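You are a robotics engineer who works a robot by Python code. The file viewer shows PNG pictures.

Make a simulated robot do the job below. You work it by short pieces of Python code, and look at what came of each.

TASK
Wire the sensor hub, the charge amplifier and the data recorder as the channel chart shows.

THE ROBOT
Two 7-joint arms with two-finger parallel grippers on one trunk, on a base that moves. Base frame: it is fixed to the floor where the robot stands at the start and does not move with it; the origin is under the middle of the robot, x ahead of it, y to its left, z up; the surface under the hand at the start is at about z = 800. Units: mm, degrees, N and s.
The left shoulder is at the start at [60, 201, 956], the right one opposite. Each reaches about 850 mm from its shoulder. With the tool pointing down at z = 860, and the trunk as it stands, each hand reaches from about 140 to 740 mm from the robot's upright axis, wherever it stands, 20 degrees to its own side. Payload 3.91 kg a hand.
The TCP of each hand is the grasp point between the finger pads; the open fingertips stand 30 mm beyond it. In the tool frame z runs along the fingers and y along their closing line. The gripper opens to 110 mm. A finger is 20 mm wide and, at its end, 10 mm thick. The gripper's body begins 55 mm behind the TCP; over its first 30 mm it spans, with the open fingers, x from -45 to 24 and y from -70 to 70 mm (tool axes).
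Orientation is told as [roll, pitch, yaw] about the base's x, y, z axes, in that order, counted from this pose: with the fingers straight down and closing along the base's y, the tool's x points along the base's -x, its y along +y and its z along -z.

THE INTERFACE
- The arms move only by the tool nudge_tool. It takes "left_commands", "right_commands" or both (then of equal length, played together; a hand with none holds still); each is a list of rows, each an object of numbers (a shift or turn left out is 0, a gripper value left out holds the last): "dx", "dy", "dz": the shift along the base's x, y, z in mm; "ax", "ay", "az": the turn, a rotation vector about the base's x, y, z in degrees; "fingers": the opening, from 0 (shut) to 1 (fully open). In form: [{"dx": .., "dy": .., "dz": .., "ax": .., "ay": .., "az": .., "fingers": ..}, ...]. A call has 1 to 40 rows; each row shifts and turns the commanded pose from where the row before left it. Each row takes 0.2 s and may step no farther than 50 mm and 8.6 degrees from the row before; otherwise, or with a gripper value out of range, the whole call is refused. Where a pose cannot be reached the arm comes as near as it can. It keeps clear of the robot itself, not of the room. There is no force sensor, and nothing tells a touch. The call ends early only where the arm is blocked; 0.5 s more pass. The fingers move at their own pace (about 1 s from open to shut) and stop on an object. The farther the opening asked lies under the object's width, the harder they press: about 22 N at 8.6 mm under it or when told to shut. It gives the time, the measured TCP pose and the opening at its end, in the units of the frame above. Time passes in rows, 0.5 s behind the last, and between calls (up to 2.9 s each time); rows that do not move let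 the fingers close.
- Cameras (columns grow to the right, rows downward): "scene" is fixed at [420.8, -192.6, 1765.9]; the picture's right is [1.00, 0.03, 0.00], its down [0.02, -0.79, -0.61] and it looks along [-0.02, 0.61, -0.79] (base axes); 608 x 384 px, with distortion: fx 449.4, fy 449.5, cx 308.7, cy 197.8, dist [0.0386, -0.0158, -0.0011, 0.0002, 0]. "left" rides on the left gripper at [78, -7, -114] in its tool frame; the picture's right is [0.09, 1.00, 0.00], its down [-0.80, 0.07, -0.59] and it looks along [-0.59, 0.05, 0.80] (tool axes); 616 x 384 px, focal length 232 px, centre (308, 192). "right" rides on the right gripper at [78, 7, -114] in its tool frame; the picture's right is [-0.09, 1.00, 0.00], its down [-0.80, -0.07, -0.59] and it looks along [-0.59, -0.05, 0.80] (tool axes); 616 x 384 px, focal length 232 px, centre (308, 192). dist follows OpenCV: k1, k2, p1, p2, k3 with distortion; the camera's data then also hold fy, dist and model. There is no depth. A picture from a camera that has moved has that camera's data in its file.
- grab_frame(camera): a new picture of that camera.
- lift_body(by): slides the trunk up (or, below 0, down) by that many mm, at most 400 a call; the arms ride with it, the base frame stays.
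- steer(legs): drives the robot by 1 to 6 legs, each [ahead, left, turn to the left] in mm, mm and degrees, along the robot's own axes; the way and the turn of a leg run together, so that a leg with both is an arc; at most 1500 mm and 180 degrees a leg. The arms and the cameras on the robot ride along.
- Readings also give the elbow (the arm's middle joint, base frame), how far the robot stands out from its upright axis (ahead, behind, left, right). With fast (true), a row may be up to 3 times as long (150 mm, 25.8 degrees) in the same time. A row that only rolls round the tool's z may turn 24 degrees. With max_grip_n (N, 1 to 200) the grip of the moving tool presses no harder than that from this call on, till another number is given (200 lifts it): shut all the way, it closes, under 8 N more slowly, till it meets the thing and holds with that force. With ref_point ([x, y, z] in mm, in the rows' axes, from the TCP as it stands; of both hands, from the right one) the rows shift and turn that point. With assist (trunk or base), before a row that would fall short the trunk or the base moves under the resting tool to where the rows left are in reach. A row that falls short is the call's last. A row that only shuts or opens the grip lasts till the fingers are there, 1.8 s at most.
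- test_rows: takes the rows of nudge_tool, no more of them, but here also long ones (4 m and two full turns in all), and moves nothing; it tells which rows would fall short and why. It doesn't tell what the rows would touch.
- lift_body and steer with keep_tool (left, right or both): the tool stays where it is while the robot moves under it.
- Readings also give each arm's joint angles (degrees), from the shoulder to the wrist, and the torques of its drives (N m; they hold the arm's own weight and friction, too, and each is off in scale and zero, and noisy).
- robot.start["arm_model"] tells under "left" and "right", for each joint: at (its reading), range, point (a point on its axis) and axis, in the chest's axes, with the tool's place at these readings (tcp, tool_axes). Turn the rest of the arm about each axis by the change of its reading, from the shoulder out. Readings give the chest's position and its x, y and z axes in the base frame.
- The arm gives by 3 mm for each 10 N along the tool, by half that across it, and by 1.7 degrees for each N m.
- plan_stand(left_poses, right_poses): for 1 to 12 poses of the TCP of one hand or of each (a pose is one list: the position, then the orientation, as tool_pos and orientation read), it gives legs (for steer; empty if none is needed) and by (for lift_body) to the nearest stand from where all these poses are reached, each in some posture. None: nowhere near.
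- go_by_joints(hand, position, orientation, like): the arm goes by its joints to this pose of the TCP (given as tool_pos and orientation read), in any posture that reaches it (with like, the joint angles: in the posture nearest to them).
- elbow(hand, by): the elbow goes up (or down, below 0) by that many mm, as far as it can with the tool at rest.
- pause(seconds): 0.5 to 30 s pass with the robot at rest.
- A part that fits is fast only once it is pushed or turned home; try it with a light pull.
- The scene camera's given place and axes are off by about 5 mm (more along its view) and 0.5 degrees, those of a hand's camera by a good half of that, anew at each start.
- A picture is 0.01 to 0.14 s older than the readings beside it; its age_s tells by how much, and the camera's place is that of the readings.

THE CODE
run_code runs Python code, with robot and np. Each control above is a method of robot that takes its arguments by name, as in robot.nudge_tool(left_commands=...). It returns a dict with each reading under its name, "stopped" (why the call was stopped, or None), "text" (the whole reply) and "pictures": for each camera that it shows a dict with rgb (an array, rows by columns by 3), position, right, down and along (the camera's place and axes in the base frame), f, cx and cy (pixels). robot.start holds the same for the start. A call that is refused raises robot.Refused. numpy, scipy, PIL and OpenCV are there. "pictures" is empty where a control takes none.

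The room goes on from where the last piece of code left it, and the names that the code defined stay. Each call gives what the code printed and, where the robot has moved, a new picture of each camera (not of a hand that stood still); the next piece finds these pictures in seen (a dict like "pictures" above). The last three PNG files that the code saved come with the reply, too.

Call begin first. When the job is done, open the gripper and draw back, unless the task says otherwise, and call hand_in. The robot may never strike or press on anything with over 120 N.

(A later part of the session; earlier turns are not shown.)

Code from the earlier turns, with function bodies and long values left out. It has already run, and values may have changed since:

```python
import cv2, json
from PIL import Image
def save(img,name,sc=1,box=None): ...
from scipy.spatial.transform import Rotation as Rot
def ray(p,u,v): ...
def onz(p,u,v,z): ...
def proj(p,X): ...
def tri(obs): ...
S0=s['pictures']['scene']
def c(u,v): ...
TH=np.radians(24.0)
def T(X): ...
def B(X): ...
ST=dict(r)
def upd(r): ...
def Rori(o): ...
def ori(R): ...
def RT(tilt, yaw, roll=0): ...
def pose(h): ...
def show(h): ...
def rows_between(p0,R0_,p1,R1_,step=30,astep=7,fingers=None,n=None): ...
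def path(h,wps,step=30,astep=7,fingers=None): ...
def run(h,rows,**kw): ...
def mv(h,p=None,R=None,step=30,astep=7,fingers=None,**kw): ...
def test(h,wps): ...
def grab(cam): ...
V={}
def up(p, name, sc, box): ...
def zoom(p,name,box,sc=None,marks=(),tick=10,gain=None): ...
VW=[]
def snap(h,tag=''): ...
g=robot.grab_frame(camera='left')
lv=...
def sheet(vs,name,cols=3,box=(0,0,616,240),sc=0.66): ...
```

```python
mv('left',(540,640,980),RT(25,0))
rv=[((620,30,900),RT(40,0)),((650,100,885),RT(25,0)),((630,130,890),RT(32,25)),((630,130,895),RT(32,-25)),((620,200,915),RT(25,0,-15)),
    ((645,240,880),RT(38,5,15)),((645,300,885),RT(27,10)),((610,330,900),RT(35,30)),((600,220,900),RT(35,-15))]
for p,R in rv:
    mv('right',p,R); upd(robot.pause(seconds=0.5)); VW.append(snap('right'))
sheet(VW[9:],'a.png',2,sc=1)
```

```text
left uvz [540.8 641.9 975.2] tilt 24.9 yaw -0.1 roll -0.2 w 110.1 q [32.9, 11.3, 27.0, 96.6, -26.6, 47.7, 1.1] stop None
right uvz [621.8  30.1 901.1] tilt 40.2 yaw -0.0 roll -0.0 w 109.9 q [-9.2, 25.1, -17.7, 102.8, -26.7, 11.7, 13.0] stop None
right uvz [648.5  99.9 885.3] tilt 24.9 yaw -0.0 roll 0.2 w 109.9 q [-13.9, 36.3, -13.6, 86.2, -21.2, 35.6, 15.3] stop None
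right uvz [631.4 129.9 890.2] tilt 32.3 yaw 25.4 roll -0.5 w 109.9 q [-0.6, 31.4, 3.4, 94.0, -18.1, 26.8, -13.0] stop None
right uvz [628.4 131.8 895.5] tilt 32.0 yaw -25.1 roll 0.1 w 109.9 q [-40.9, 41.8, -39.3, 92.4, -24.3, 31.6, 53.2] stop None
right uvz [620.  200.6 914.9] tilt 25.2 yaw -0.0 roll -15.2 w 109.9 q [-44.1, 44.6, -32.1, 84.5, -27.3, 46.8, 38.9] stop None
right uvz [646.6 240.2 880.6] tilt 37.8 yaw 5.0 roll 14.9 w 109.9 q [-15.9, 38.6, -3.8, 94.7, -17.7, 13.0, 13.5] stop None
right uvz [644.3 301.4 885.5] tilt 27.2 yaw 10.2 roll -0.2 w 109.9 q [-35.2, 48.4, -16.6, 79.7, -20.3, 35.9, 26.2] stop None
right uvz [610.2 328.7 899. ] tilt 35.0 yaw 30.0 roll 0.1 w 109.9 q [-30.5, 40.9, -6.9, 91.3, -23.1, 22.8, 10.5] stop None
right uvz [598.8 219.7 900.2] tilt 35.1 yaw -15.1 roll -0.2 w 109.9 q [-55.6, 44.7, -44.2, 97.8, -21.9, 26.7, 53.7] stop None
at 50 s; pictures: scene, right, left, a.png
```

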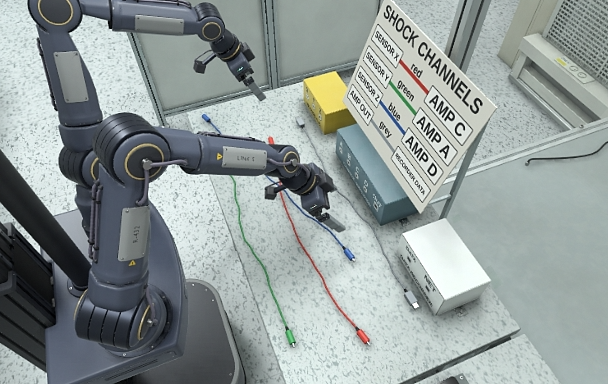

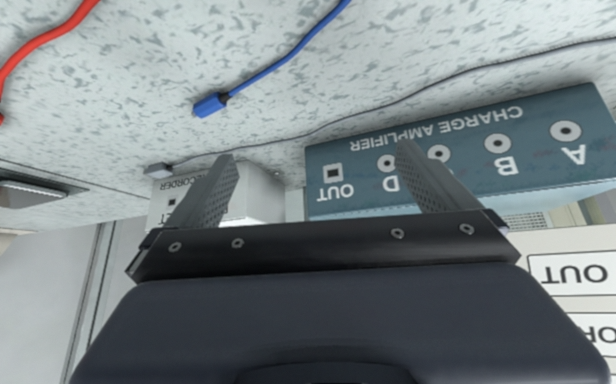

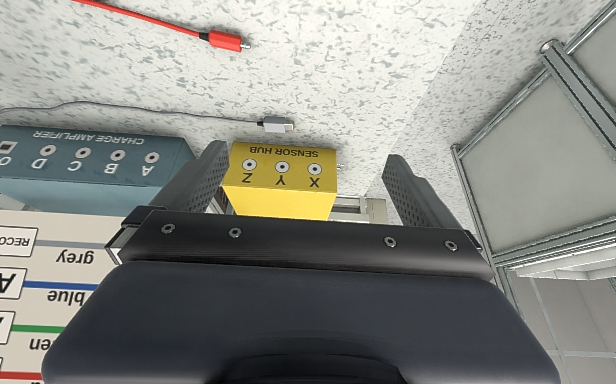

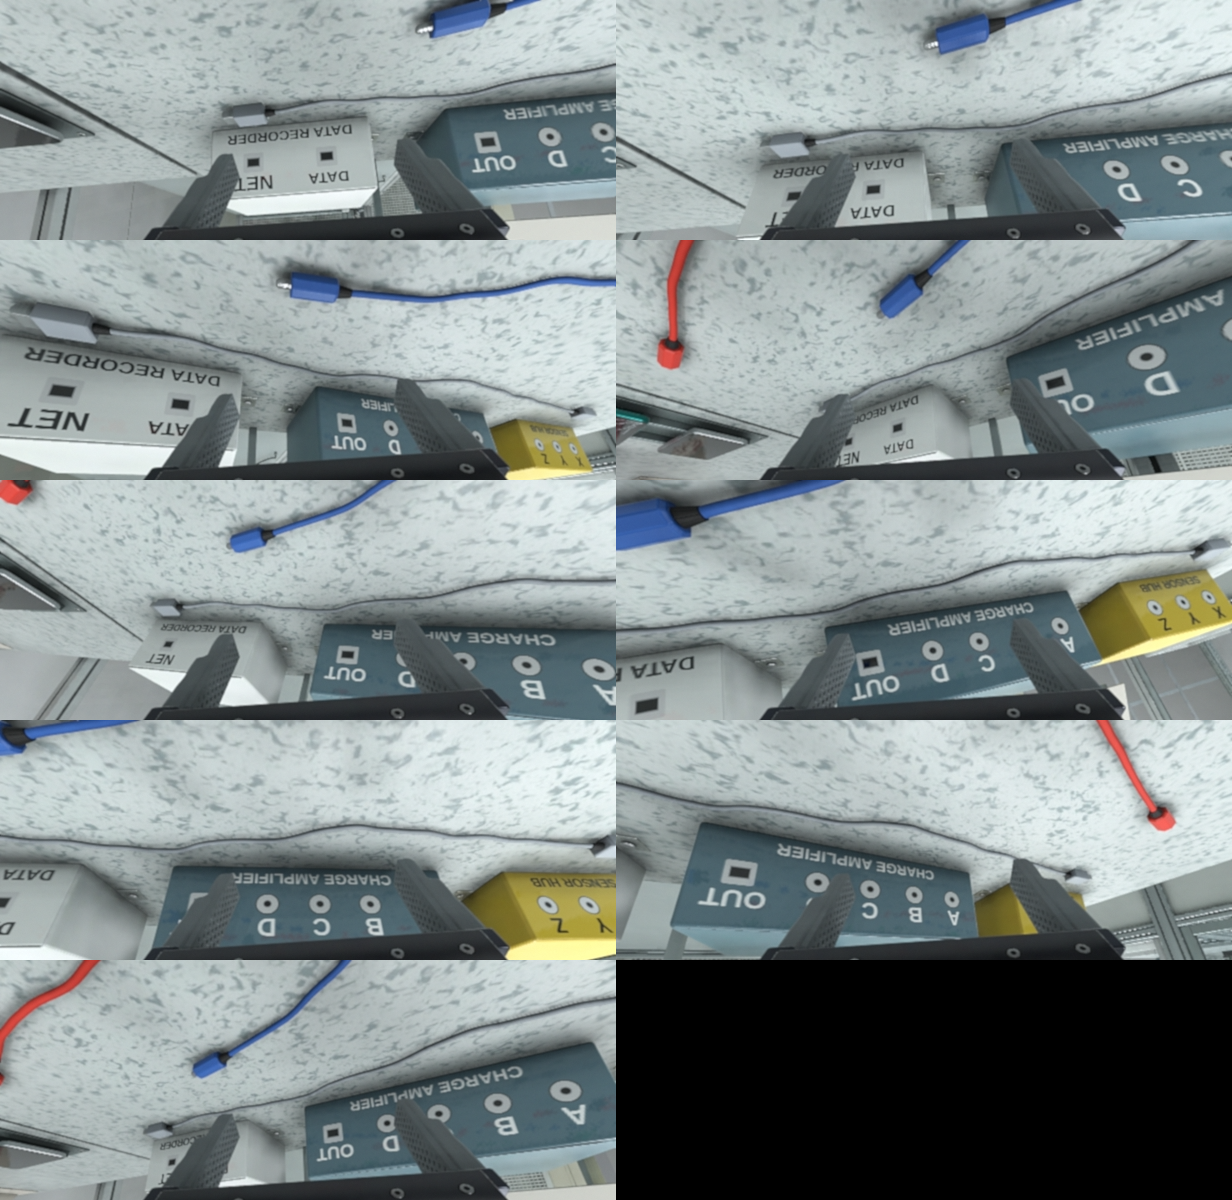

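```python
from scipy.optimize import least_squares
man={0:dict(X=(335,159),Y=(288,155),Z=(241,152),A=(97,141),B=(45,137)),
1:dict(X=(368,192),Y=(314,188),Z=(261,185),A=(98,174),B=(42,171)),
2:dict(X=(355,192),Y=(317,181),Z=(272,168),A=(72,111)),
3:dict(X=(331,168),Y=(285,173),Z=(246,179),B=(133,194),C=(111,197),D=(92,199),OUT=(70,202)),
4:dict(X=(352,168),Y=(315,170),Z=(275,173),A=(135,183),B=(77,187),C=(13,192)),
5:dict(X=(564,207),Y=(480,195),A=(263,162),C=(190,151),D=(161,147),OUT=(128,142),DATA=(57,131),NET=(29,127)),
6:dict(X=(539,193),Y=(491,189),Z=(443,186),A=(300,176),B=(248,172),D=(143,165),OUT=(79,160)),
7:dict(Y=(586,140),Z=(505,152),A=(344,175),B=(305,181),C=(272,185),D=(243,189)),
8:dict(Z=(577,177),B=(347,183),C=(295,183),D=(245,184),DATA=(45,188)),
9:dict(NET=(253,162),DATA=(327,156),OUT=(488,142),D=(550,137),C=(604,133)),
10:dict(DATA=(258,189),D=(501,169),C=(560,165)),
11:dict(NET=(62,150),DATA=(180,164),OUT=(346,183),D=(391,188),Z=(540,205),Y=(558,207),X=(575,209)),
12:dict(DATA=(282,187),OUT=(441,142),D=(531,117)),
13:dict(NET=(168,164),OUT=(347,175),B=(526,185),A=(598,189)),
14:dict(DATA=(31,224),OUT=(254,182),D=(317,171),C=(363,162),A=(444,145),Z=(539,128),Y=(567,122),X=(593,117)),
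15:dict(D=(267,184),C=(320,184),B=(371,184),Z=(547,184),Y=(589,185)),
16:dict(OUT=(122,152),D=(201,162),C=(254,168),B=(298,174),A=(335,179)),
17:dict(OUT=(333,173),B=(497,143),A=(565,131))}
def blob(p,u,v,r=6):
    g=p['rgb'].astype(float).mean(2);g=(g/255)**2.2
    ui,vi=int(round(u)),int(round(v));sc=8
    pad=np.pad(g,20,mode='edge')
    R_=r+6
    w=pad[vi+20-R_:vi+20+R_+1,ui+20-R_:ui+20+R_+1]
    w=cv2.resize(w,None,fx=sc,fy=sc,interpolation=cv2.INTER_CUBIC)
    yy,xx=np.mgrid[:w.shape[0],:w.shape[1]];cx=(R_+.5)*sc-.5
    d=np.hypot(xx-cx,yy-cx)/sc
    i=np.argmin(np.where(d<2.5,w,9));lo=w.flat[i]
    hi=np.percentile(w[d<r+3],80)
    m=(w<lo+0.35*(hi-lo)).astype(np.uint8)
    n,lab=cv2.connectedComponents(m);mm=lab==lab.flat[i]
    return (xx[mm].mean()-cx)/sc+ui,(yy[mm].mean()-cx)/sc+vi,mm.sum()/sc/sc
OBS=[]
for i,dd in man.items():
    for n,(u,v) in dd.items():
        a,b,ar=blob(VW[i],u,v)
        if np.hypot(a-u,b-v)<1.8: OBS.append((i,n,a,b))
        else: print('skip',i,n,a-u,b-v,ar)
names=['X','Y','Z','A','B','C','D','OUT','DATA','NET']
P0={n:tri([(VW[i],a,b) for i,m,a,b in OBS if m==n]) for n in names}
for n in names: print(n,T(P0[n][0]),P0[n][1])
def camR(p):
    M=np.stack([p['right'],p['down'],p['along']],1);U,_,Vt=np.linalg.svd(M);return U@Vt
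def corr(p,e):
    q=dict(p);M=camR(p);q['position']=np.array(p['position'])+M@e[:3];M=M@Rot.from_rotvec(np.radians(e[3:6])).as_matrix()
    q['right'],q['down'],q['along']=M.T
    if len(e)>6: q['f']=p['f']*(1+e[6]/100)
    return q
def res(x,pr=False):
    E={'left':x[:7],'right':x[7:14]};P=x[14:].reshape(-1,3);out=[]
    C=[corr(v,E[v['h']]) for v in VW[:18]]
    for i,n,a,b in OBS: out+=list(proj(C[i],P[names.index(n)])[0]-(a,b))
    if pr: return np.array(out).reshape(-1,2)
    return np.r_[out,x[:14]/np.array([3,3,3,.4,.4,.4,.3]*2)*0.5]
x0=np.r_[np.zeros(14),np.ravel([P0[n][0] for n in names])]
sol=least_squares(res,x0,loss='soft_l1');np.set_printoptions(precision=2)
print(sol.x[:14].reshape(2,7));rr=res(sol.x,True);print('rms',rr.std(0))
for n,p in zip(names,sol.x[14:].reshape(-1,3)): print(n,T(p))
for i in range(18): print(i,rr[[o[0]==i for o in OBS]].mean(0),rr[[o[0]==i for o in OBS]].std(0))
```

```text
skip 1 B -2.5140493215988258 -0.90752200220021 42.609375
skip 3 OUT 0.6570512820512846 -1.8566321499013725 15.84375
skip 4 C -2.40478740936058 -0.7718770599868208 47.40625
skip 11 X -1.7483974358974592 -0.9214743589743648 1.828125
skip 12 OUT -2.1844333143885706 0.41694491806384804 164.953125
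X [712.5 660.6 844.1] [0.76, 0.76, 0.43, 0.58, 0.22, 1.39, 1.47, 3.35]
Y [711.7 610.7 844.3] [1.54, 1.44, 0.96, 1.29, 0.93, 1.76, 2.38, 1.73, 3.4, 2.28, 2.25]
Z [712.6 561.5 844.2] [1.47, 1.35, 0.84, 0.75, 0.82, 2.49, 2.02, 2.25, 3.44, 2.21, 2.45]
A [713.7 418.3 844.7] [1.96, 1.84, 1.07, 1.08, 1.26, 2.86, 2.55, 1.3, 1.49, 1.41, 1.03]
B [713.9 368.9 845.1] [2.32, 0.69, 1.41, 2.43, 2.31, 2.34, 1.37, 2.0, 1.1, 1.25]
C [714.1 319.1 844.7] [1.11, 0.44, 1.88, 2.31, 1.56, 1.34, 0.75, 2.17, 0.6]
D [714.7 269.6 844.8] [0.95, 0.37, 1.78, 1.73, 2.09, 1.43, 1.33, 2.08, 1.09, 0.82, 2.4, 0.42]
OUT [715.7 210.9 844.4] [0.65, 2.23, 1.46, 1.59, 1.47, 0.16, 0.93, 2.01]
DATA [718.6  46.7 844.4] [0.41, 1.96, 0.51, 1.22, 1.41, 0.38, 0.71]
NET [719.8 -32.8 843.6] [0.94, 0.64, 0.76, 1.71]
[[ 0.91 -0.86 -3.14 -0.17  0.07  0.    0.2 ]
 [-3.48  1.18 -0.13 -0.04  0.08  0.2  -0.07]]
rms [0.63 0.43]
X [712.5  662.65 844.01]
Y [712.86 612.53 844.09]
Z [713.3  562.67 844.37]
A [715.14 417.67 844.4 ]
B [715.73 368.08 844.79]
C [715.86 317.66 844.81]
D [716.43 267.47 844.91]
OUT [716.93 207.77 844.88]
DATA [719.75  43.49 844.43]
NET [720.63 -36.1  844.  ]
0 [-0.24 -0.22] [0.45 0.09]
1 [-0.63 -0.06] [0.07 0.11]
2 [-0.09  0.37] [0.19 0.41]
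3 [ 0.24 -0.09] [0.21 0.12]
4 [-0.06 -0.06] [0.19 0.17]
5 [0.24 0.4 ] [0.32 0.17]
6 [ 0.6  -0.11] [0.49 0.15]
7 [0.48 0.35] [0.35 0.12]
8 [-1.26 -0.88] [0.46 0.15]
9 [ 0.34 -0.49] [0.15 0.14]
10 [-0.37  0.71] [0.39 0.11]
11 [-0.32  0.43] [0.16 0.23]
12 [ 0.79 -0.88] [0.26 0.39]
13 [-0.95 -0.21] [0.36 0.41]
14 [0.32 0.22] [0.27 0.19]
15 [-0.36  0.07] [0.57 0.21]
16 [ 0.59 -0.28] [0.19 0.11]
17 [-0.53  0.07] [0.67 0.36]
at 50 s; pictures: none, as the robot has not moved
```

```python
def res2(x,pr=False):
    E={'left':x[:7],'right':x[7:14]};P=x[14:44].reshape(-1,3);N=x[44:].reshape(-1,6);out=[]
    C=[corr(corr(v,E[v['h']]),N[i]) for i,v in enumerate(VW[:18])]
    for i,n,a,b in OBS: out+=list(proj(C[i],P[names.index(n)])[0]-(a,b))
    if pr: return np.array(out).reshape(-1,2),C
    return np.r_[np.array(out)/0.12,x[:14]/np.array([3,3,3,.4,.4,.4,.3]*2),(N/np.array([.4,.4,.4,.1,.1,.1])).ravel()]
sol2=least_squares(res2,np.r_[sol.x,np.zeros(18*6)],loss='soft_l1',f_scale=2)
rr,CV=res2(sol2.x,True);print(sol2.x[:14].reshape(2,7),rr.std(0),sol2.x[44:].reshape(-1,6).std(0))
EH={'left':sol2.x[:7],'right':sol2.x[7:14]}
PB=sol2.x[14:44].reshape(-1,3)
d=PB[0]-PB[-1];print('yaw',np.degrees(np.arctan2(d[1],d[0]))-90)
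A_=np.polyfit(T(PB)[:,1],T(PB)[:,0],1);TH=TH-np.arctan(A_[0]);print(np.degrees(TH))
Rt=np.array([[np.cos(TH),-np.sin(TH),0],[np.sin(TH),np.cos(TH),0],[0,0,1]])
SK={n:T(p) for n,p in zip(names,PB)}
for n in names: print(n,SK[n])
zoom(VW[5],'a.png',(450,80,570,150))
zoom(VW[1],'b.png',(260,85,360,160))
zoom(VW[11],'c.png',(5,45,125,175))
```

```text
[[ 1.58 -0.31 -1.64 -0.02 -0.03 -0.01 -0.14]
 [-3.45  0.33 -0.81 -0.27 -0.01  0.1   0.1 ]] [0.04 0.02] [0.48 0.21 0.47 0.05 0.07 0.04]
yaw 24.61017919577573
24.604112063891904
X [720.14 655.31 843.78]
Y [720.06 605.19 843.88]
Z [720.03 555.16 843.96]
A [719.95 410.08 844.15]
B [719.99 360.12 844.25]
C [719.82 310.2  844.35]
D [719.86 260.28 844.39]
OUT [719.95 200.34 844.44]
DATA [720.02  35.49 844.64]
NET [720.22 -44.44 844.69]
at 50 s; pictures: a.png, b.png, c.png
```

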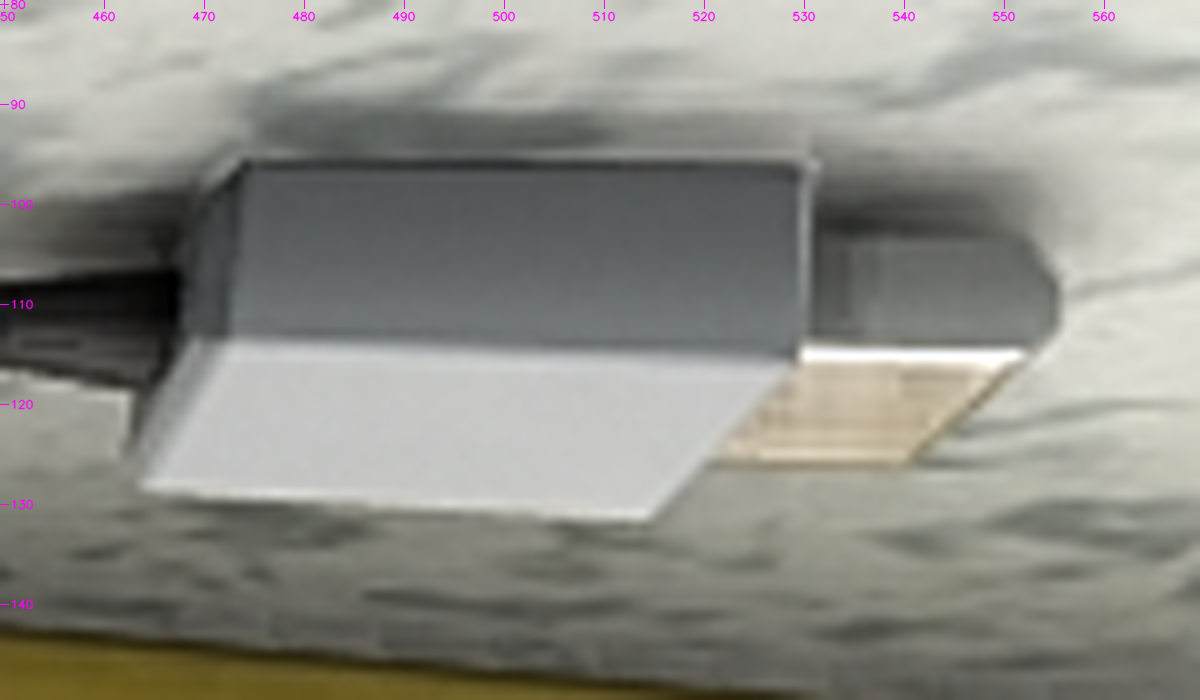

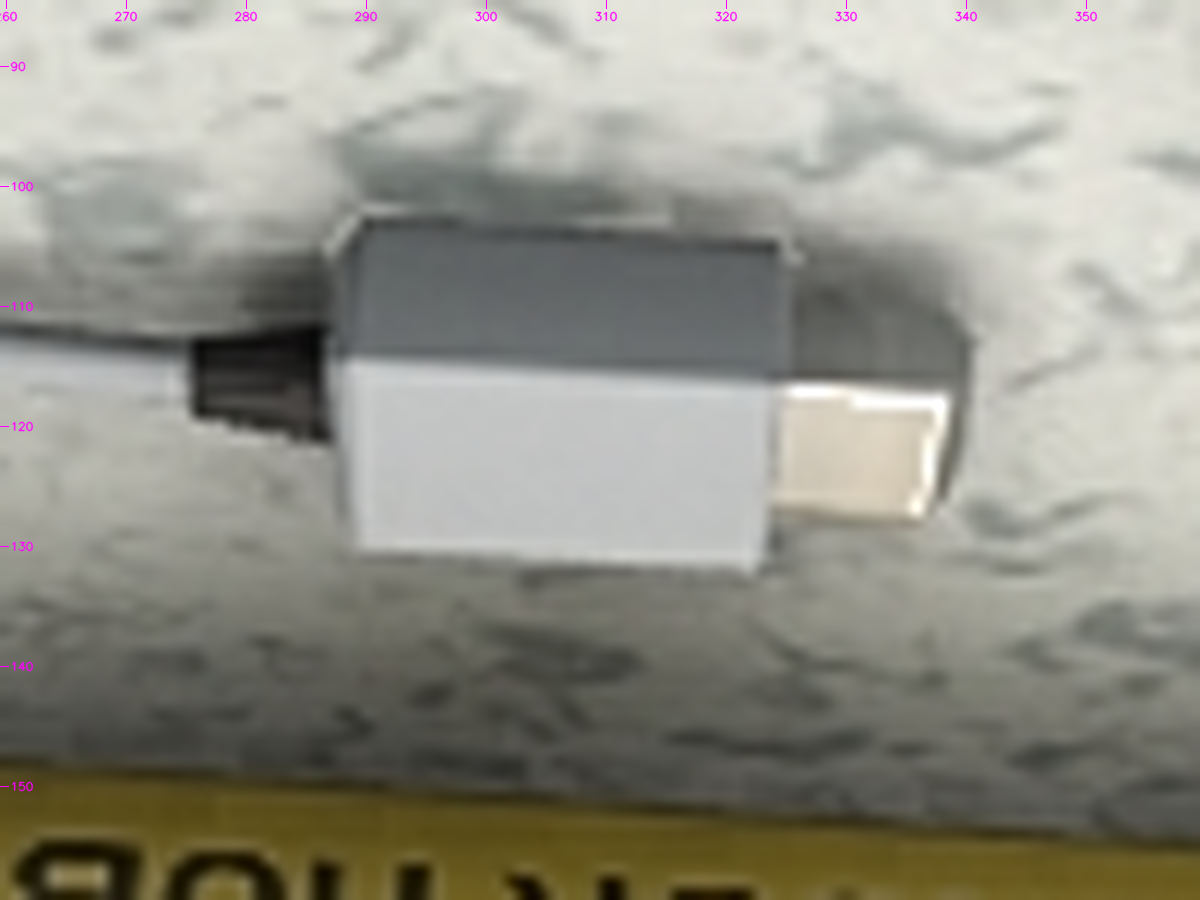

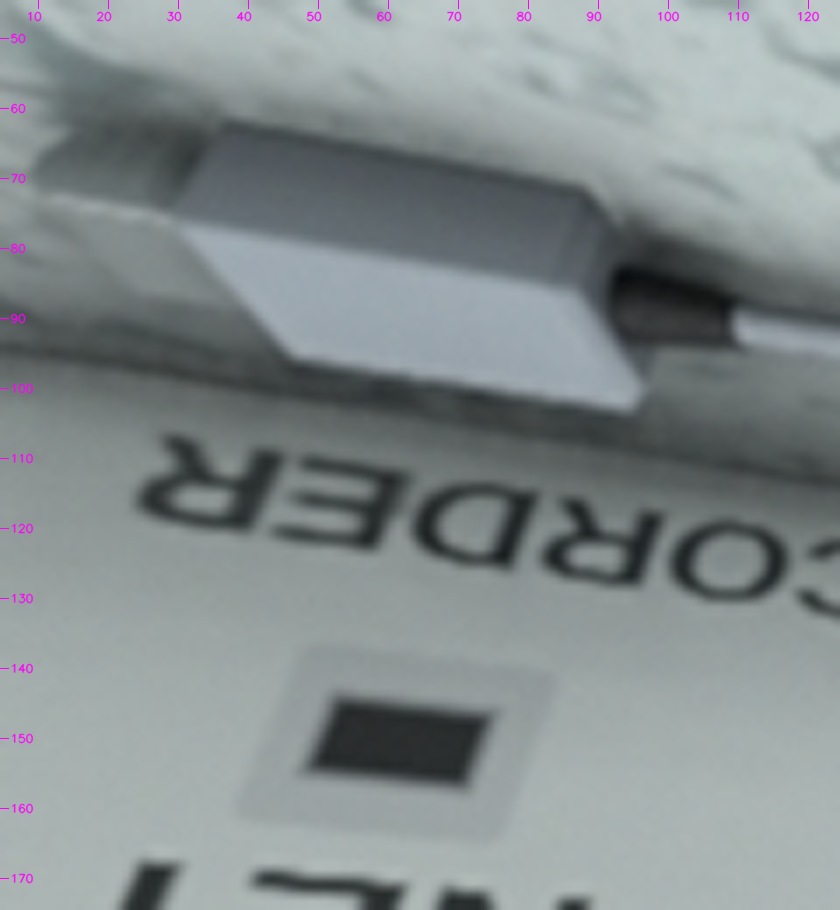

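```python
def onplane(p,u,v,ax,val):
    o,d=ray(p,u,v);o=T(o);d=T(d);return o+d*(val-o[ax])/d[ax]
def pt(p,X): return proj(p,np.atleast_2d(X)@Rt.T)
def trit(obs):
    X,e=tri(obs);return T(X),e
print('hub bottom',onplane(CV[1],260,147.6,0,720),onplane(CV[1],350,153.3,0,720))
for a,b in [((289.5,102.3),(474,95.5)),((325,104.5),(530,95.5)),((288.7,114.3),(472.3,113.3)),((324.3,116),(529.3,115.3)),((323.3,132.3),(514.5,131.8)),((289.5,130.2),(465,128.6)),((338.3,117),(552,114.6)),((336,127.7),(540.5,126))]:
    print(trit([(CV[1],*a),(CV[5],*b)]))
print('NET hole',[onplane(CV[11],*q,0,720) for q in [(52.3,143.8),(75.3,146.3),(71.3,157),(48,154.5)]])
print('grey2 top',[onplane(CV[11],*q,2,813) for q in [(30,76.3),(46,95.6),(95,103.3),(86,86)]])
zoom(CV[9],'a.png',(200,95,400,215));zoom(CV[0],'b.png',(200,70,380,215));zoom(CV[10],'c.png',(295,0,405,70))
```

```text
hub bottom [720.   548.72 801.4 ] [720.   640.37 800.42]
(array([663.19, 578.42, 799.32]), [0.19, 0.19])
(array([664.12, 607.2 , 797.39]), [0.11, 0.11])
(array([664.09, 578.76, 811.7 ]), [0.14, 0.14])
(array([662.46, 606.5 , 812.22]), [0.08, 0.08])
(array([681.01, 607.97, 811.65]), [0.16, 0.16])
(array([679.73, 579.57, 813.04]), [0.12, 0.12])
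(array([665.07, 618.08, 809.19]), [0.02, 0.02])
(array([675.6 , 618.17, 810.18]), [0.23, 0.23])
NET hole [array([720.  , -51.01, 840.04]), array([720.  , -37.43, 839.82]), array([720.  , -37.45, 849.27]), array([720.  , -50.94, 849.28])]
grey2 top [array([681.06, -51.07, 813.  ]), array([698.9 , -51.84, 813.  ]), array([698.  , -23.32, 813.  ]), array([680.09, -21.73, 813.  ])]
at 50 s; pictures: a.png, b.png, c.png
```

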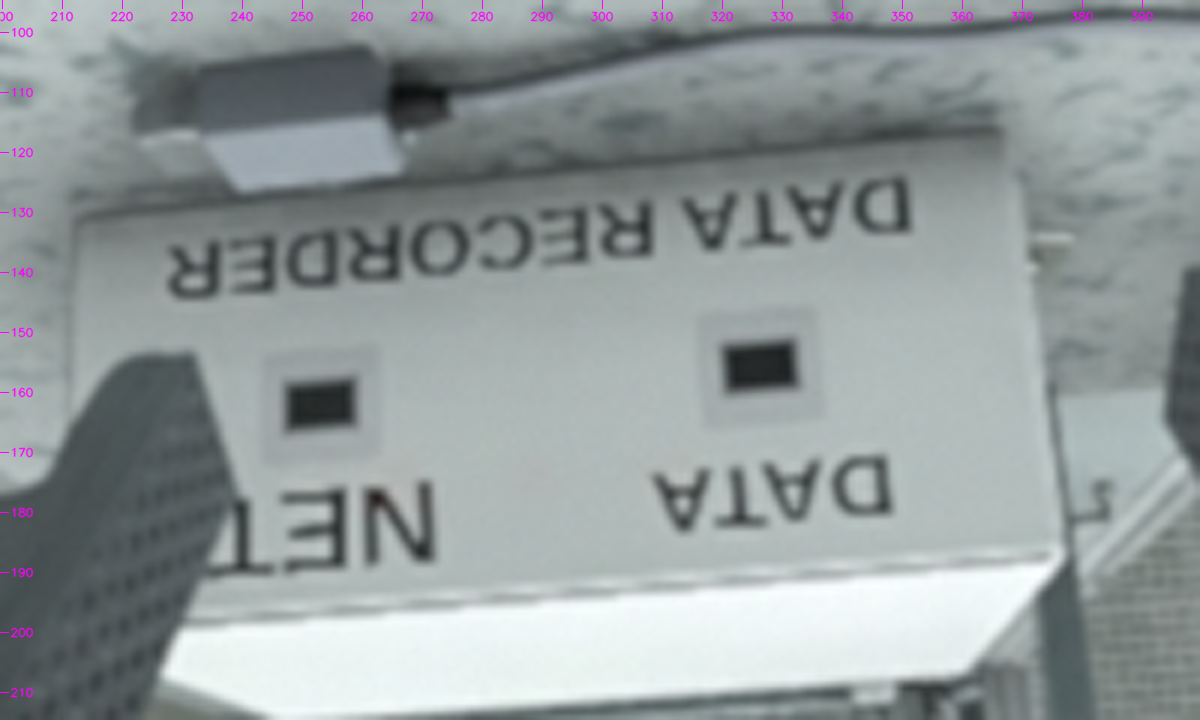

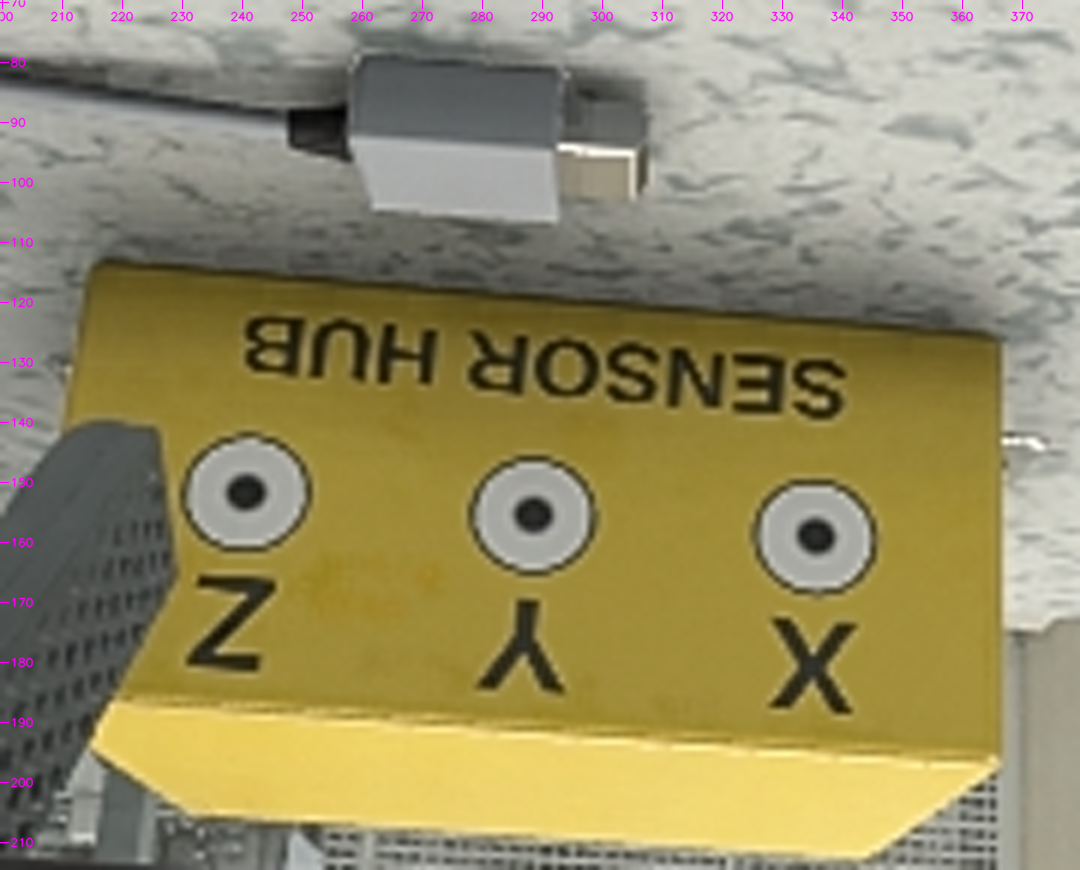

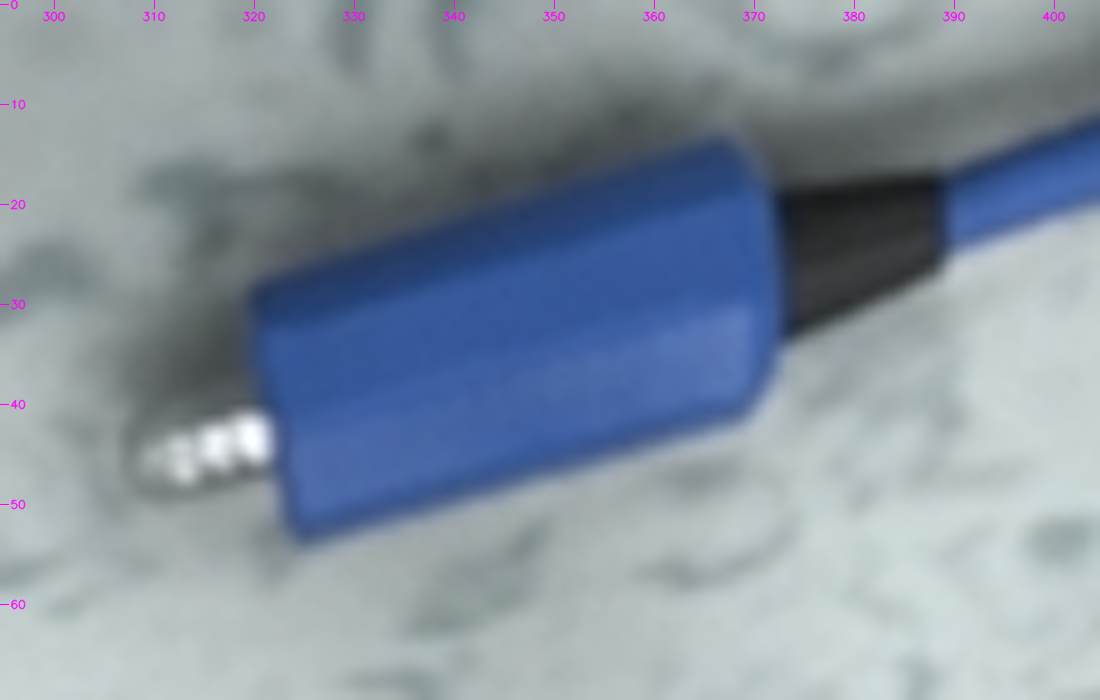

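```python
def ortho(p,u0,u1,v0,v1,z,res=0.5):
    us=np.arange(u1,u0,-res);vs=np.arange(v1,v0,-res)
    U,Vv=np.meshgrid(us,vs,indexing='ij')
    X=np.stack([U.ravel(),Vv.ravel(),np.full(U.size,z)],1)
    q=pt(p,X).astype(np.float32)
    return cv2.remap(p['rgb'],q[:,0].reshape(U.shape),q[:,1].reshape(U.shape),cv2.INTER_CUBIC)
def sweep(a,b,box,zs):
    out=[]
    for z in zs:
        A=ortho(a,*box,z).astype(np.float32).mean(2);Bq=ortho(b,*box,z).astype(np.float32).mean(2)
        A=cv2.GaussianBlur(A,(0,0),2)-cv2.GaussianBlur(A,(0,0),12);Bq=cv2.GaussianBlur(Bq,(0,0),2)-cv2.GaussianBlur(Bq,(0,0),12)
        out.append((A*Bq).sum()/np.sqrt((A*A).sum()*(Bq*Bq).sum()))
    i=np.argmax(out);return round(zs[i],2),round(float(out[i]),2)
zs=np.arange(794,806,0.2)
print(sweep(CV[1],CV[5],(600,650,520,600),zs),sweep(CV[2],CV[3],(600,650,560,640),zs),sweep(CV[6],CV[8],(590,640,330,420),zs),sweep(CV[10],CV[12],(620,660,20,100),zs),sweep(CV[10],CV[11],(620,660,20,100),zs))
print('rec top',onplane(CV[9],376,187,0,720),onplane(CV[9],232,198,0,720),'bot',onplane(CV[9],213,131,0,720),onplane(CV[9],366,116,0,720))
print('hub top',onplane(CV[0],366,196,0,720),onplane(CV[0],222,186.5,0,720),'bot',onplane(CV[0],215,113,0,720),onplane(CV[0],366,125,0,720))
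print('hole',onplane(CV[0],285.7,155.3,0,720),onplane(CV[0],292,155.7,0,720))
print('blue',[onplane(CV[10],*q,2,807) for q in [(307.5,45),(321.5,42),(372,26),(389,21)]])
def omap(p,name,box,z,res=0.25,tick=10):
    img=np.ascontiguousarray(ortho(p,*box,z,res));u0,u1,v0,v1=box
    for u in range(int(np.ceil(u0/tick))*tick,int(u1),tick):
        a=int(round((u1-u)/res));cv2.line(img,(0,a),(8,a),(255,0,255),1);cv2.putText(img,str(u),(10,a+4),0,0.38,(255,0,255),1,cv2.LINE_AA)
    for v in range(int(np.ceil(v0/tick))*tick,int(v1),tick):
        a=int(round((v1-v)/res));cv2.line(img,(a,0),(a,8),(255,0,255),1);cv2.putText(img,str(v),(a-12,20),0,0.38,(255,0,255),1,cv2.LINE_AA)
    if name: Image.fromarray(img).save(name)
    return img
zoom(CV[9],'a.png',(400,0,530,60))
omap(S0,'b.png',(330,900,-230,830),803,1.0,50);
```

```text
(np.float64(800.2), 0.28) (np.float64(799.0), 0.97) (np.float64(804.8), 0.57) (np.float64(800.8), 0.94) (np.float64(799.8), 0.97)
rec top [720.    83.08 883.09] [720.   -67.06 883.19] bot [720.   -90.58 803.19] [720.    82.29 802.58]
hub top [720.   687.99 881.88] [720.   541.69 882.73] bot [720.   522.42 801.77] [720.   687.96 800.84]
hole [720.   602.3  844.13] [720.   608.93 844.03]
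blue [array([612.5 ,  96.18, 807.  ]), array([611.71, 104.9 , 807.  ]), array([606.09, 134.72, 807.  ]), array([604.53, 144.17, 807.  ])]
at 50 s; pictures: a.png, b.png
```

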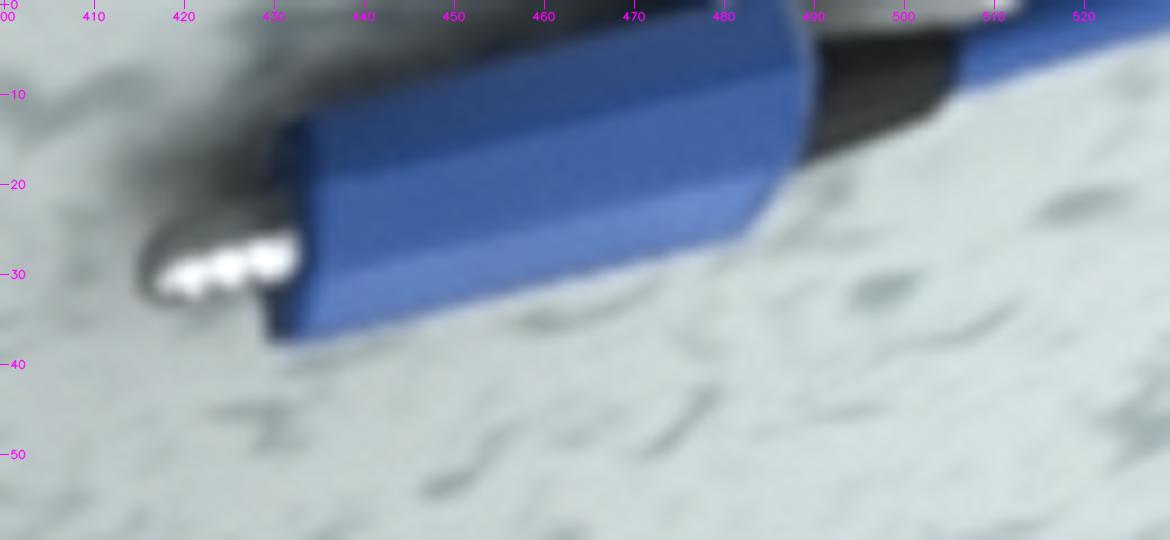

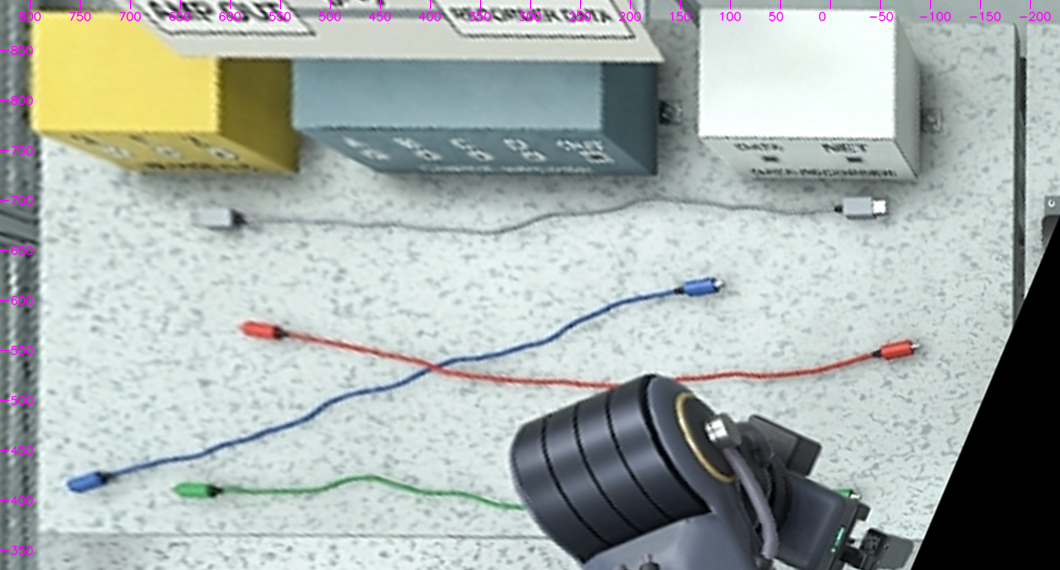

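```python
def cam(h):
    d=snap(h);return corr(d,EH[h])
test('right',[((520,200,1000),RT(10,40)),((500,200,1000),RT(0,90))])
test('left',[((500,560,1020),RT(35,-40)),((500,400,1030),RT(50,-90))])
```

```text
every row is in reach
every row is in reach
at 50 s; pictures: scene
```

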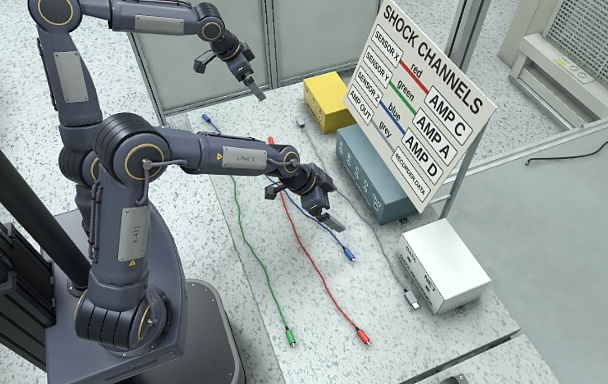

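```python
run('right',path('right',[((520,200,1000),RT(10,40)),((500,200,1000),RT(0,90))],fingers=0.3));show('right')
run('left',path('left',[((500,560,1020),RT(35,-40)),((500,340,1060),RT(50,-90))]));show('left')
upd(robot.pause(seconds=0.5));G1=cam('left');GP1=pose('right');GR1=cam('right')
mv('right',(500,150,1000),RT(0,0));upd(robot.pause(seconds=0.5));G2=cam('left');GP2=pose('right')
zoom(G1,'a.png',(200,60,420,230));zoom(G2,'b.png',(200,60,420,230));
```

```text
right uvz [500.5 200.6 999.3] tilt -0.4 yaw 89.8 roll -0.1 w 32.9 q [-28.0, 25.3, -4.3, 85.0, -17.0, 78.7, -61.6] stop None
left uvz [ 498.8  338.2 1063.1] tilt 49.7 yaw -89.5 roll -0.4 w 110.1 q [24.3, 24.6, 50.1, 89.9, 9.9, 62.4, -72.0] stop None
right uvz [499.1 154.2 999.5] tilt -0.0 yaw 0.4 roll 0.1 w 32.9 q [-36.3, 22.8, -22.9, 87.2, -10.9, 76.9, 16.7] stop None
at 62 s; pictures: scene, right, left, a.png, b.png
```

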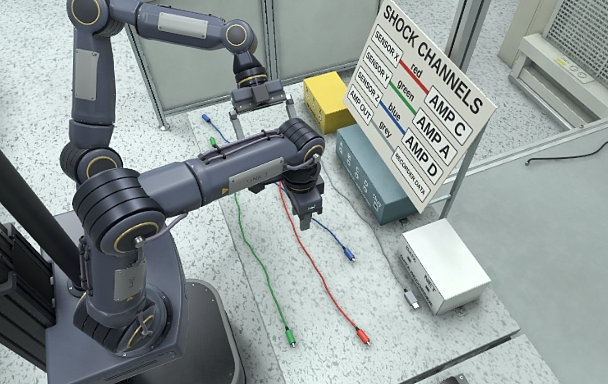

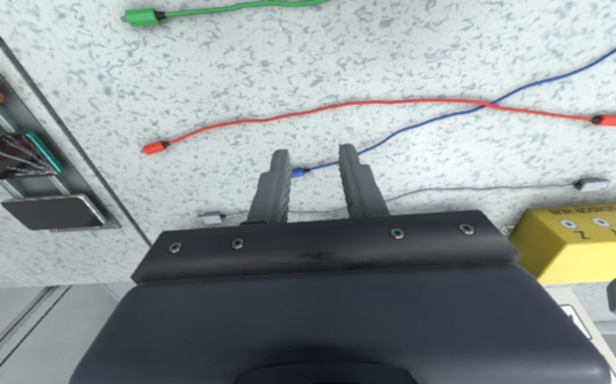

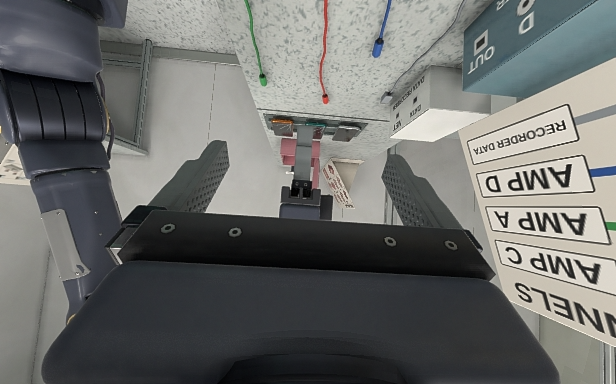

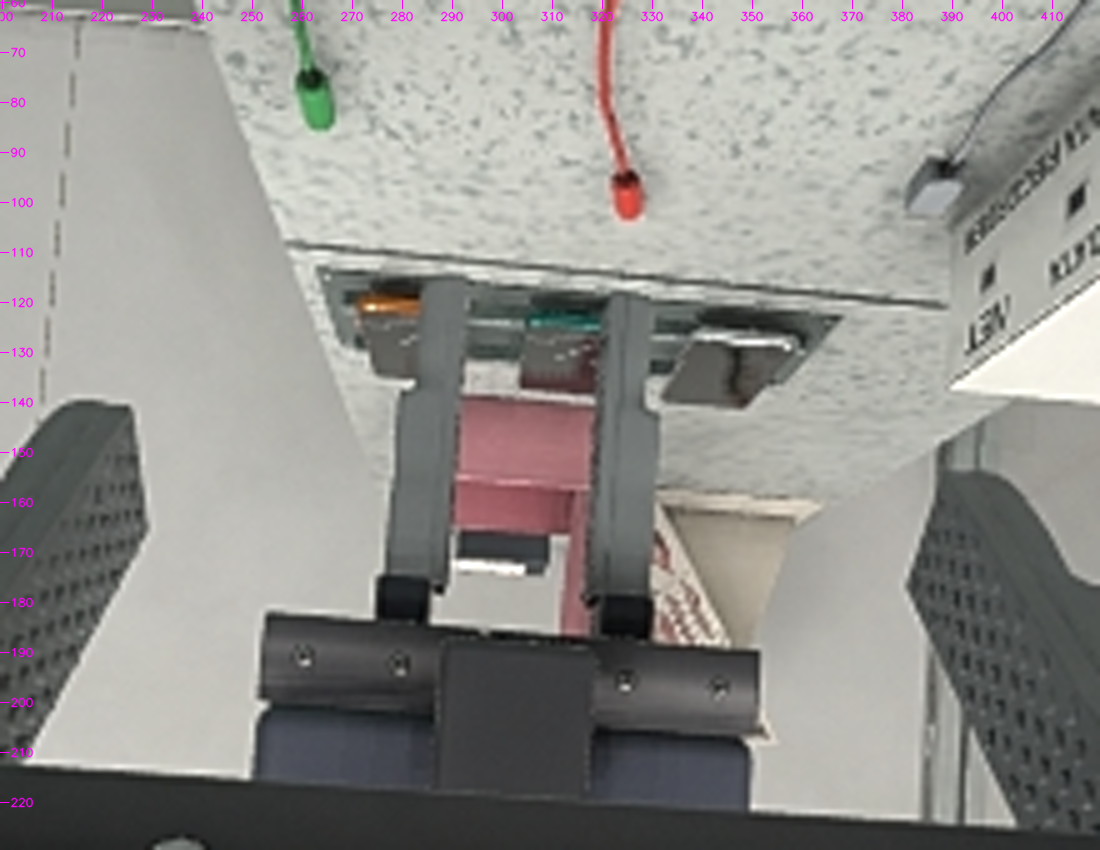

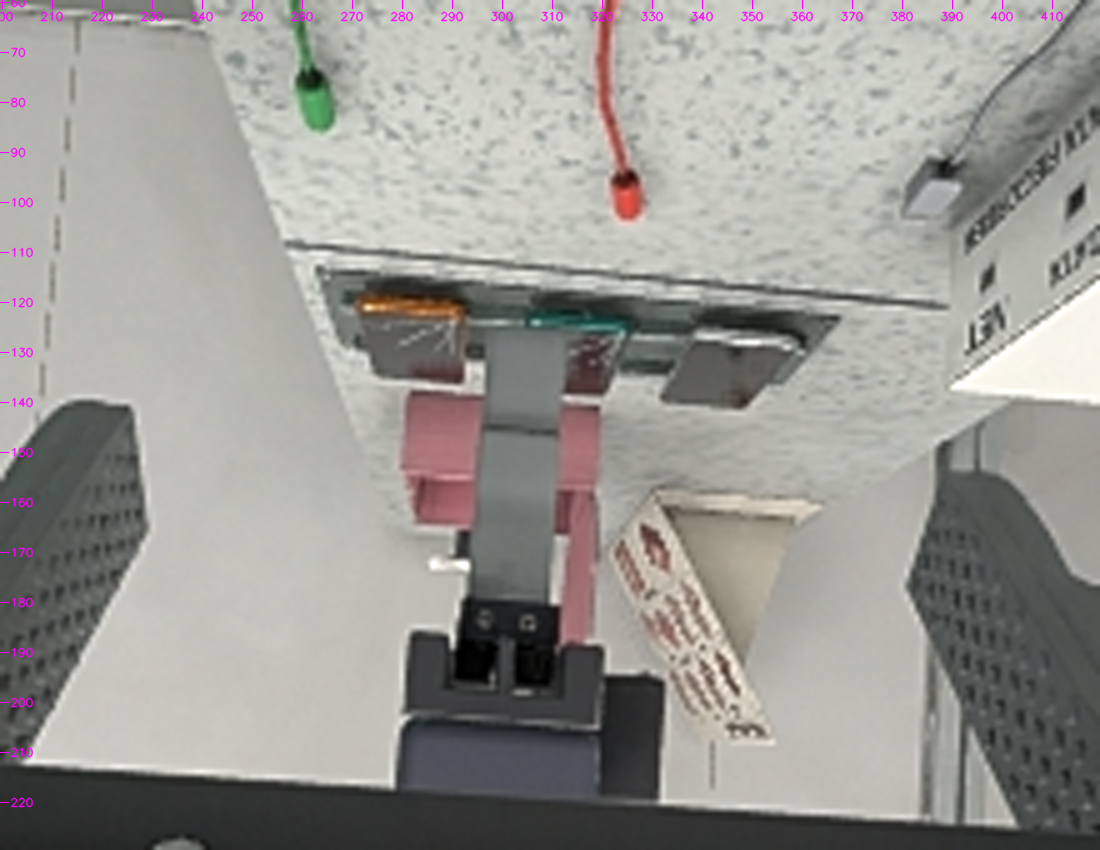

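```python
def intool(p,u,v,P,ax,val):
    o,d=ray(p,u,v);o=P[1].T@(T(o)-P[0]);d=P[1].T@T(d);return o+d*(val-o[ax])/d[ax]
print('front')
for q,x in [((252.5,182),-22),((351.5,189.5),-22),((284,115.5),-10),((293,116),-10),((322,118),-10),((329,118.5),-10),((279.5,138),-10),((331.5,142.5),-10),((275,175),-10),((330,179),-10),((288,188),-45),((318,190),-45),((251,202),-22)]:
    print(q,intool(G1,*q,GP1,0,x))
print('side')
for q,y in [((297,126),26),((312.5,127),26),((281.5,186),58),((320.5,189),58),((332,195),18),((279.5,205),58)]:
    print(q,intool(G2,*q,GP2,1,y))
# chart corner
print(trit([(G2,459,127),(corr(V['R1'],EH['right']),523,243)]))
print(trit([(G2,459,127),(S0,*c(750,640))]))
zoom(G2,'a.png',(440,0,616,200));
```

```text
front
(252.5, 182) [-22.    55.95 -55.27]
(351.5, 189.5) [-22.   -54.08 -54.69]
(284, 115.5) [-10.    28.74  27.16]
(293, 116) [-10.    18.18  27.63]
(322, 118) [-10.   -16.26  28.71]
(329, 118.5) [-10.   -24.66  28.95]
(279.5, 138) [-10.    31.75  -0.18]
(331.5, 142.5) [-10.   -29.64   0.24]
(275, 175) [-10.    33.3  -43.97]
(330, 179) [-10.   -30.85 -43.28]
(288, 188) [-45.    16.28 -60.55]
(318, 190) [-45.   -14.02 -60.14]
(251, 202) [-22.    55.59 -77.16]
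side
(297, 126) [12.09 26.   26.07]
(312.5, 127) [-8.16 26.   26.57]
(281.5, 186) [ 23.8   58.   -56.12]
(320.5, 189) [-20.94  58.   -56.17]
(332, 195) [-40.83  18.   -59.79]
(279.5, 205) [ 24.35  58.   -77.84]
(array([699.62, 189.34, 950.56]), [7.36, 7.36])
(array([767.8 , 100.66, 923.34]), [3.89, 3.89])
at 62 s; pictures: a.png
```

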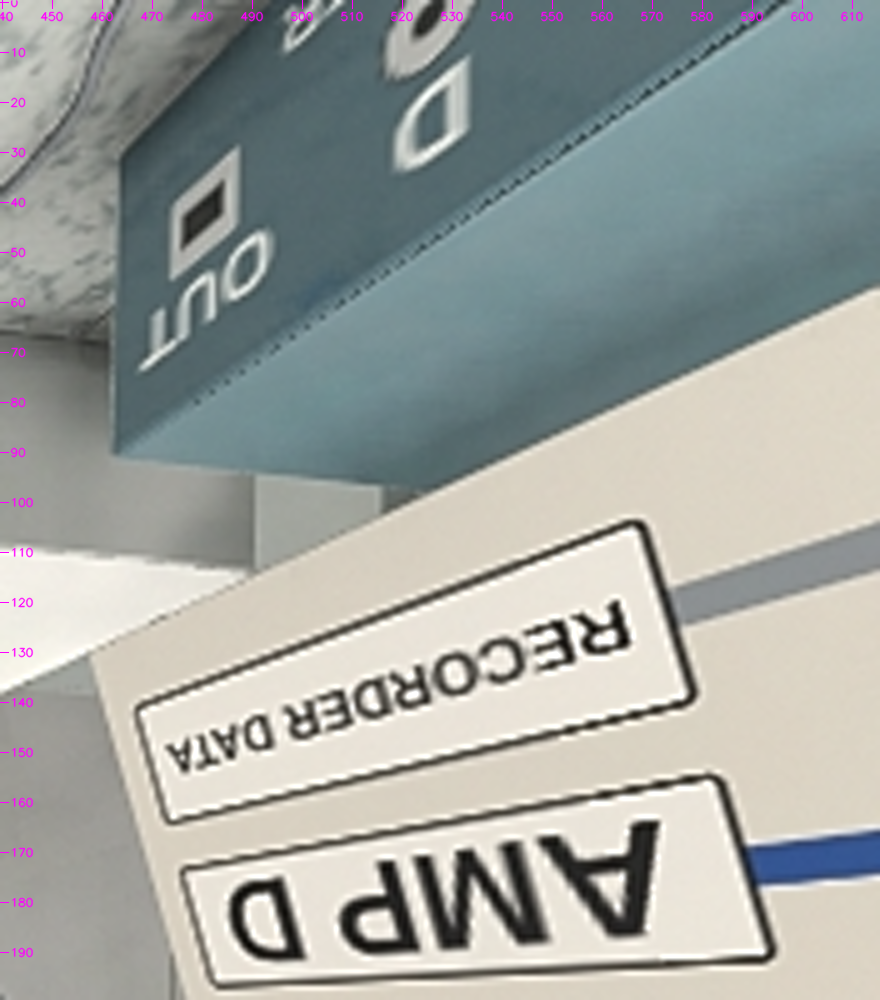

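```python
print(GP2[0])
ZT=799.5
def grasp_pose(front,yaw,tilt=15,back=17,clr=1.2,side=0):
    # front: (u,v) of the centre of the plug body's front face; side: TCP offset to the tool's left
    hd=np.array([np.cos(np.radians(yaw)),np.sin(np.radians(yaw))]);lf=np.array([-hd[1],hd[0]]);t=np.radians(tilt)
    xy=np.array(front[:2],float)-hd*(back+30*np.sin(t))+lf*side
    return np.r_[xy,ZT+clr+10*np.sin(t)+30*np.cos(t)],RT(tilt,yaw)
gp,gR=grasp_pose((671.7,607.2),92,side=18)
print(gp)
test('left',[((540,540,1020),RT(15,0)),((620,580,950),RT(15,92)),(gp,gR)])
print(robot.plan_stand(left_poses=[list(B(gp))+list(ori(Rt@gR)),list(B((695,200,870)))+list(ori(Rt@RT(15,0)))])['text'])
```

```text
[499.21 154.15 999.6 ]
[654.58 581.82 832.27]
every row is in reach
legs: [[75.0, -75.0, 0.0]]
by: 100.0
at 62 s; pictures: scene
```

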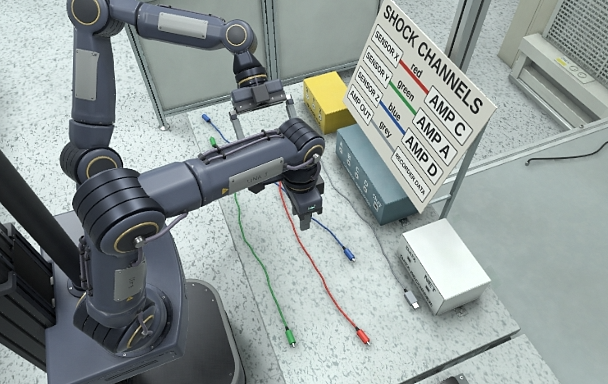

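```python
run('left',path('left',[((500,560,1020),RT(15,-20)),((500,560,980),RT(25,0))]));show('left')
mv('right',(500,60,980),RT(25,0),fingers=1)
r=upd(robot.steer(legs=[[70,-20,0]]));print(r['text'])
r=upd(robot.lift_body(by=40));show('left');show('right')
def regist(p,ns=None,verbose=True,r=6):
    # refine a camera pose on the socket holes
    ob=[]
    for n in (ns or names):
        u,v=pt(p,SK[n])[0]
        if not(8<u<608 and 8<v<215): continue
        g=p['rgb'].astype(float).mean(2);w=cv2.GaussianBlur(g,(0,0),1.2)[int(v)-4:int(v)+6,int(u)-4:int(u)+6]
        j,i=np.unravel_index(np.argmin(w),w.shape)
        a,b,ar=blob(p,int(u)-4+i,int(v)-4+j,r)
        ob.append((n,a,b,ar,a-u,b-v))
    if verbose:
        for o in ob: print('  ',o[0],np.array(o[1:]))
    return ob
for h in('left','right'):
    print(h);regist(cam(h))
```

```text
left uvz [500.9 559.7 976.2] tilt 25.0 yaw -0.5 roll 0.2 w 110.1 q [22.2, 4.0, 26.0, 109.2, -30.6, 45.8, 16.2] stop None
right uvz [499.9  56.8 978.5] tilt 25.4 yaw -0.0 roll 0.2 w 109.8 q [-32.8, 5.0, -28.3, 109.6, -25.6, 43.9, 15.2] stop None
time_s: 67.5
left_tool_pos: [294.9, 727.9, 977.7]
left_orientation: [0.1, -24.9, 23.9]
left_width: 110.1
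left_joint angles: [22.2, 4.1, 26.0, 109.0, -30.5, 45.9, 16.0]
left_joint torques: [-2.58, -7.85, 2.68, -4.14, 0.01, -0.33, 0.0]
left_elbow: [-74.4, 630.6, 1269.9]
right_tool_pos: [503.0, 271.8, 978.7]
right_orientation: [0.2, -25.3, 24.7]
right_width: 109.8
right_joint angles: [-32.8, 5.1, -28.3, 109.5, -25.6, 44.1, 15.3]
right_joint torques: [-2.79, -5.74, 1.63, -6.07, -0.12, -0.3, 0.02]
right_elbow: [188.3, 61.6, 1277.0]
trunk travel left (down, up): [-400.0, 190.0]
robot x, y, heading: [-17.6, 303.1, 24.1]
stands out: [481.0, 287.0, 393.0, 366.0]
chest position: [-13.1, 302.0, 955.5]
chest axes: [[0.9116, 0.411, -0.0016], [-0.411, 0.9116, -0.0001], [0.0014, 0.0008, 1.0]]
left uvz [ 571.8  540.2 1017.8] tilt 24.9 yaw -0.7 roll 0.1 w 110.1 q [21.5, 4.0, 25.3, 109.0, -30.4, 45.9, 16.0] stop None
right uvz [ 568.8   36.6 1018.8] tilt 25.3 yaw 0.1 roll 0.3 w 109.8 q [-33.2, 5.1, -28.5, 109.5, -25.6, 44.1, 15.3] stop None
left
   X [377.92 141.71   9.59  -0.58   0.45]
   Y [346.09 139.28   9.7   -0.53   0.41]
   Z [313.86 136.89   9.58  -0.51   0.43]
   A [218.   129.63  11.16  -0.4    0.34]
   B [184.1  127.1   10.8   -0.39   0.3 ]
   C [149.8  124.47  11.56  -0.27   0.3 ]
   D [115.   121.88  10.95  -0.27   0.28]
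   OUT [ 72.58 118.68  45.47  -0.31   0.22]
right
   A [574.43 107.31 433.02   5.18  -5.59]
   B [532.9  115.9    8.48  -0.34  -0.19]
   C [497.53 118.97   8.45  -0.35  -0.16]
   D [462.63 122.01   8.25  -0.26  -0.18]
   OUT [421.35 125.67  34.86  -0.19  -0.17]
   DATA [311.32 135.31  35.41  -0.06  -0.2 ]
   NET [259.87 139.9   34.05   0.08  -0.2 ]
at 69 s; pictures: scene, right, left
```

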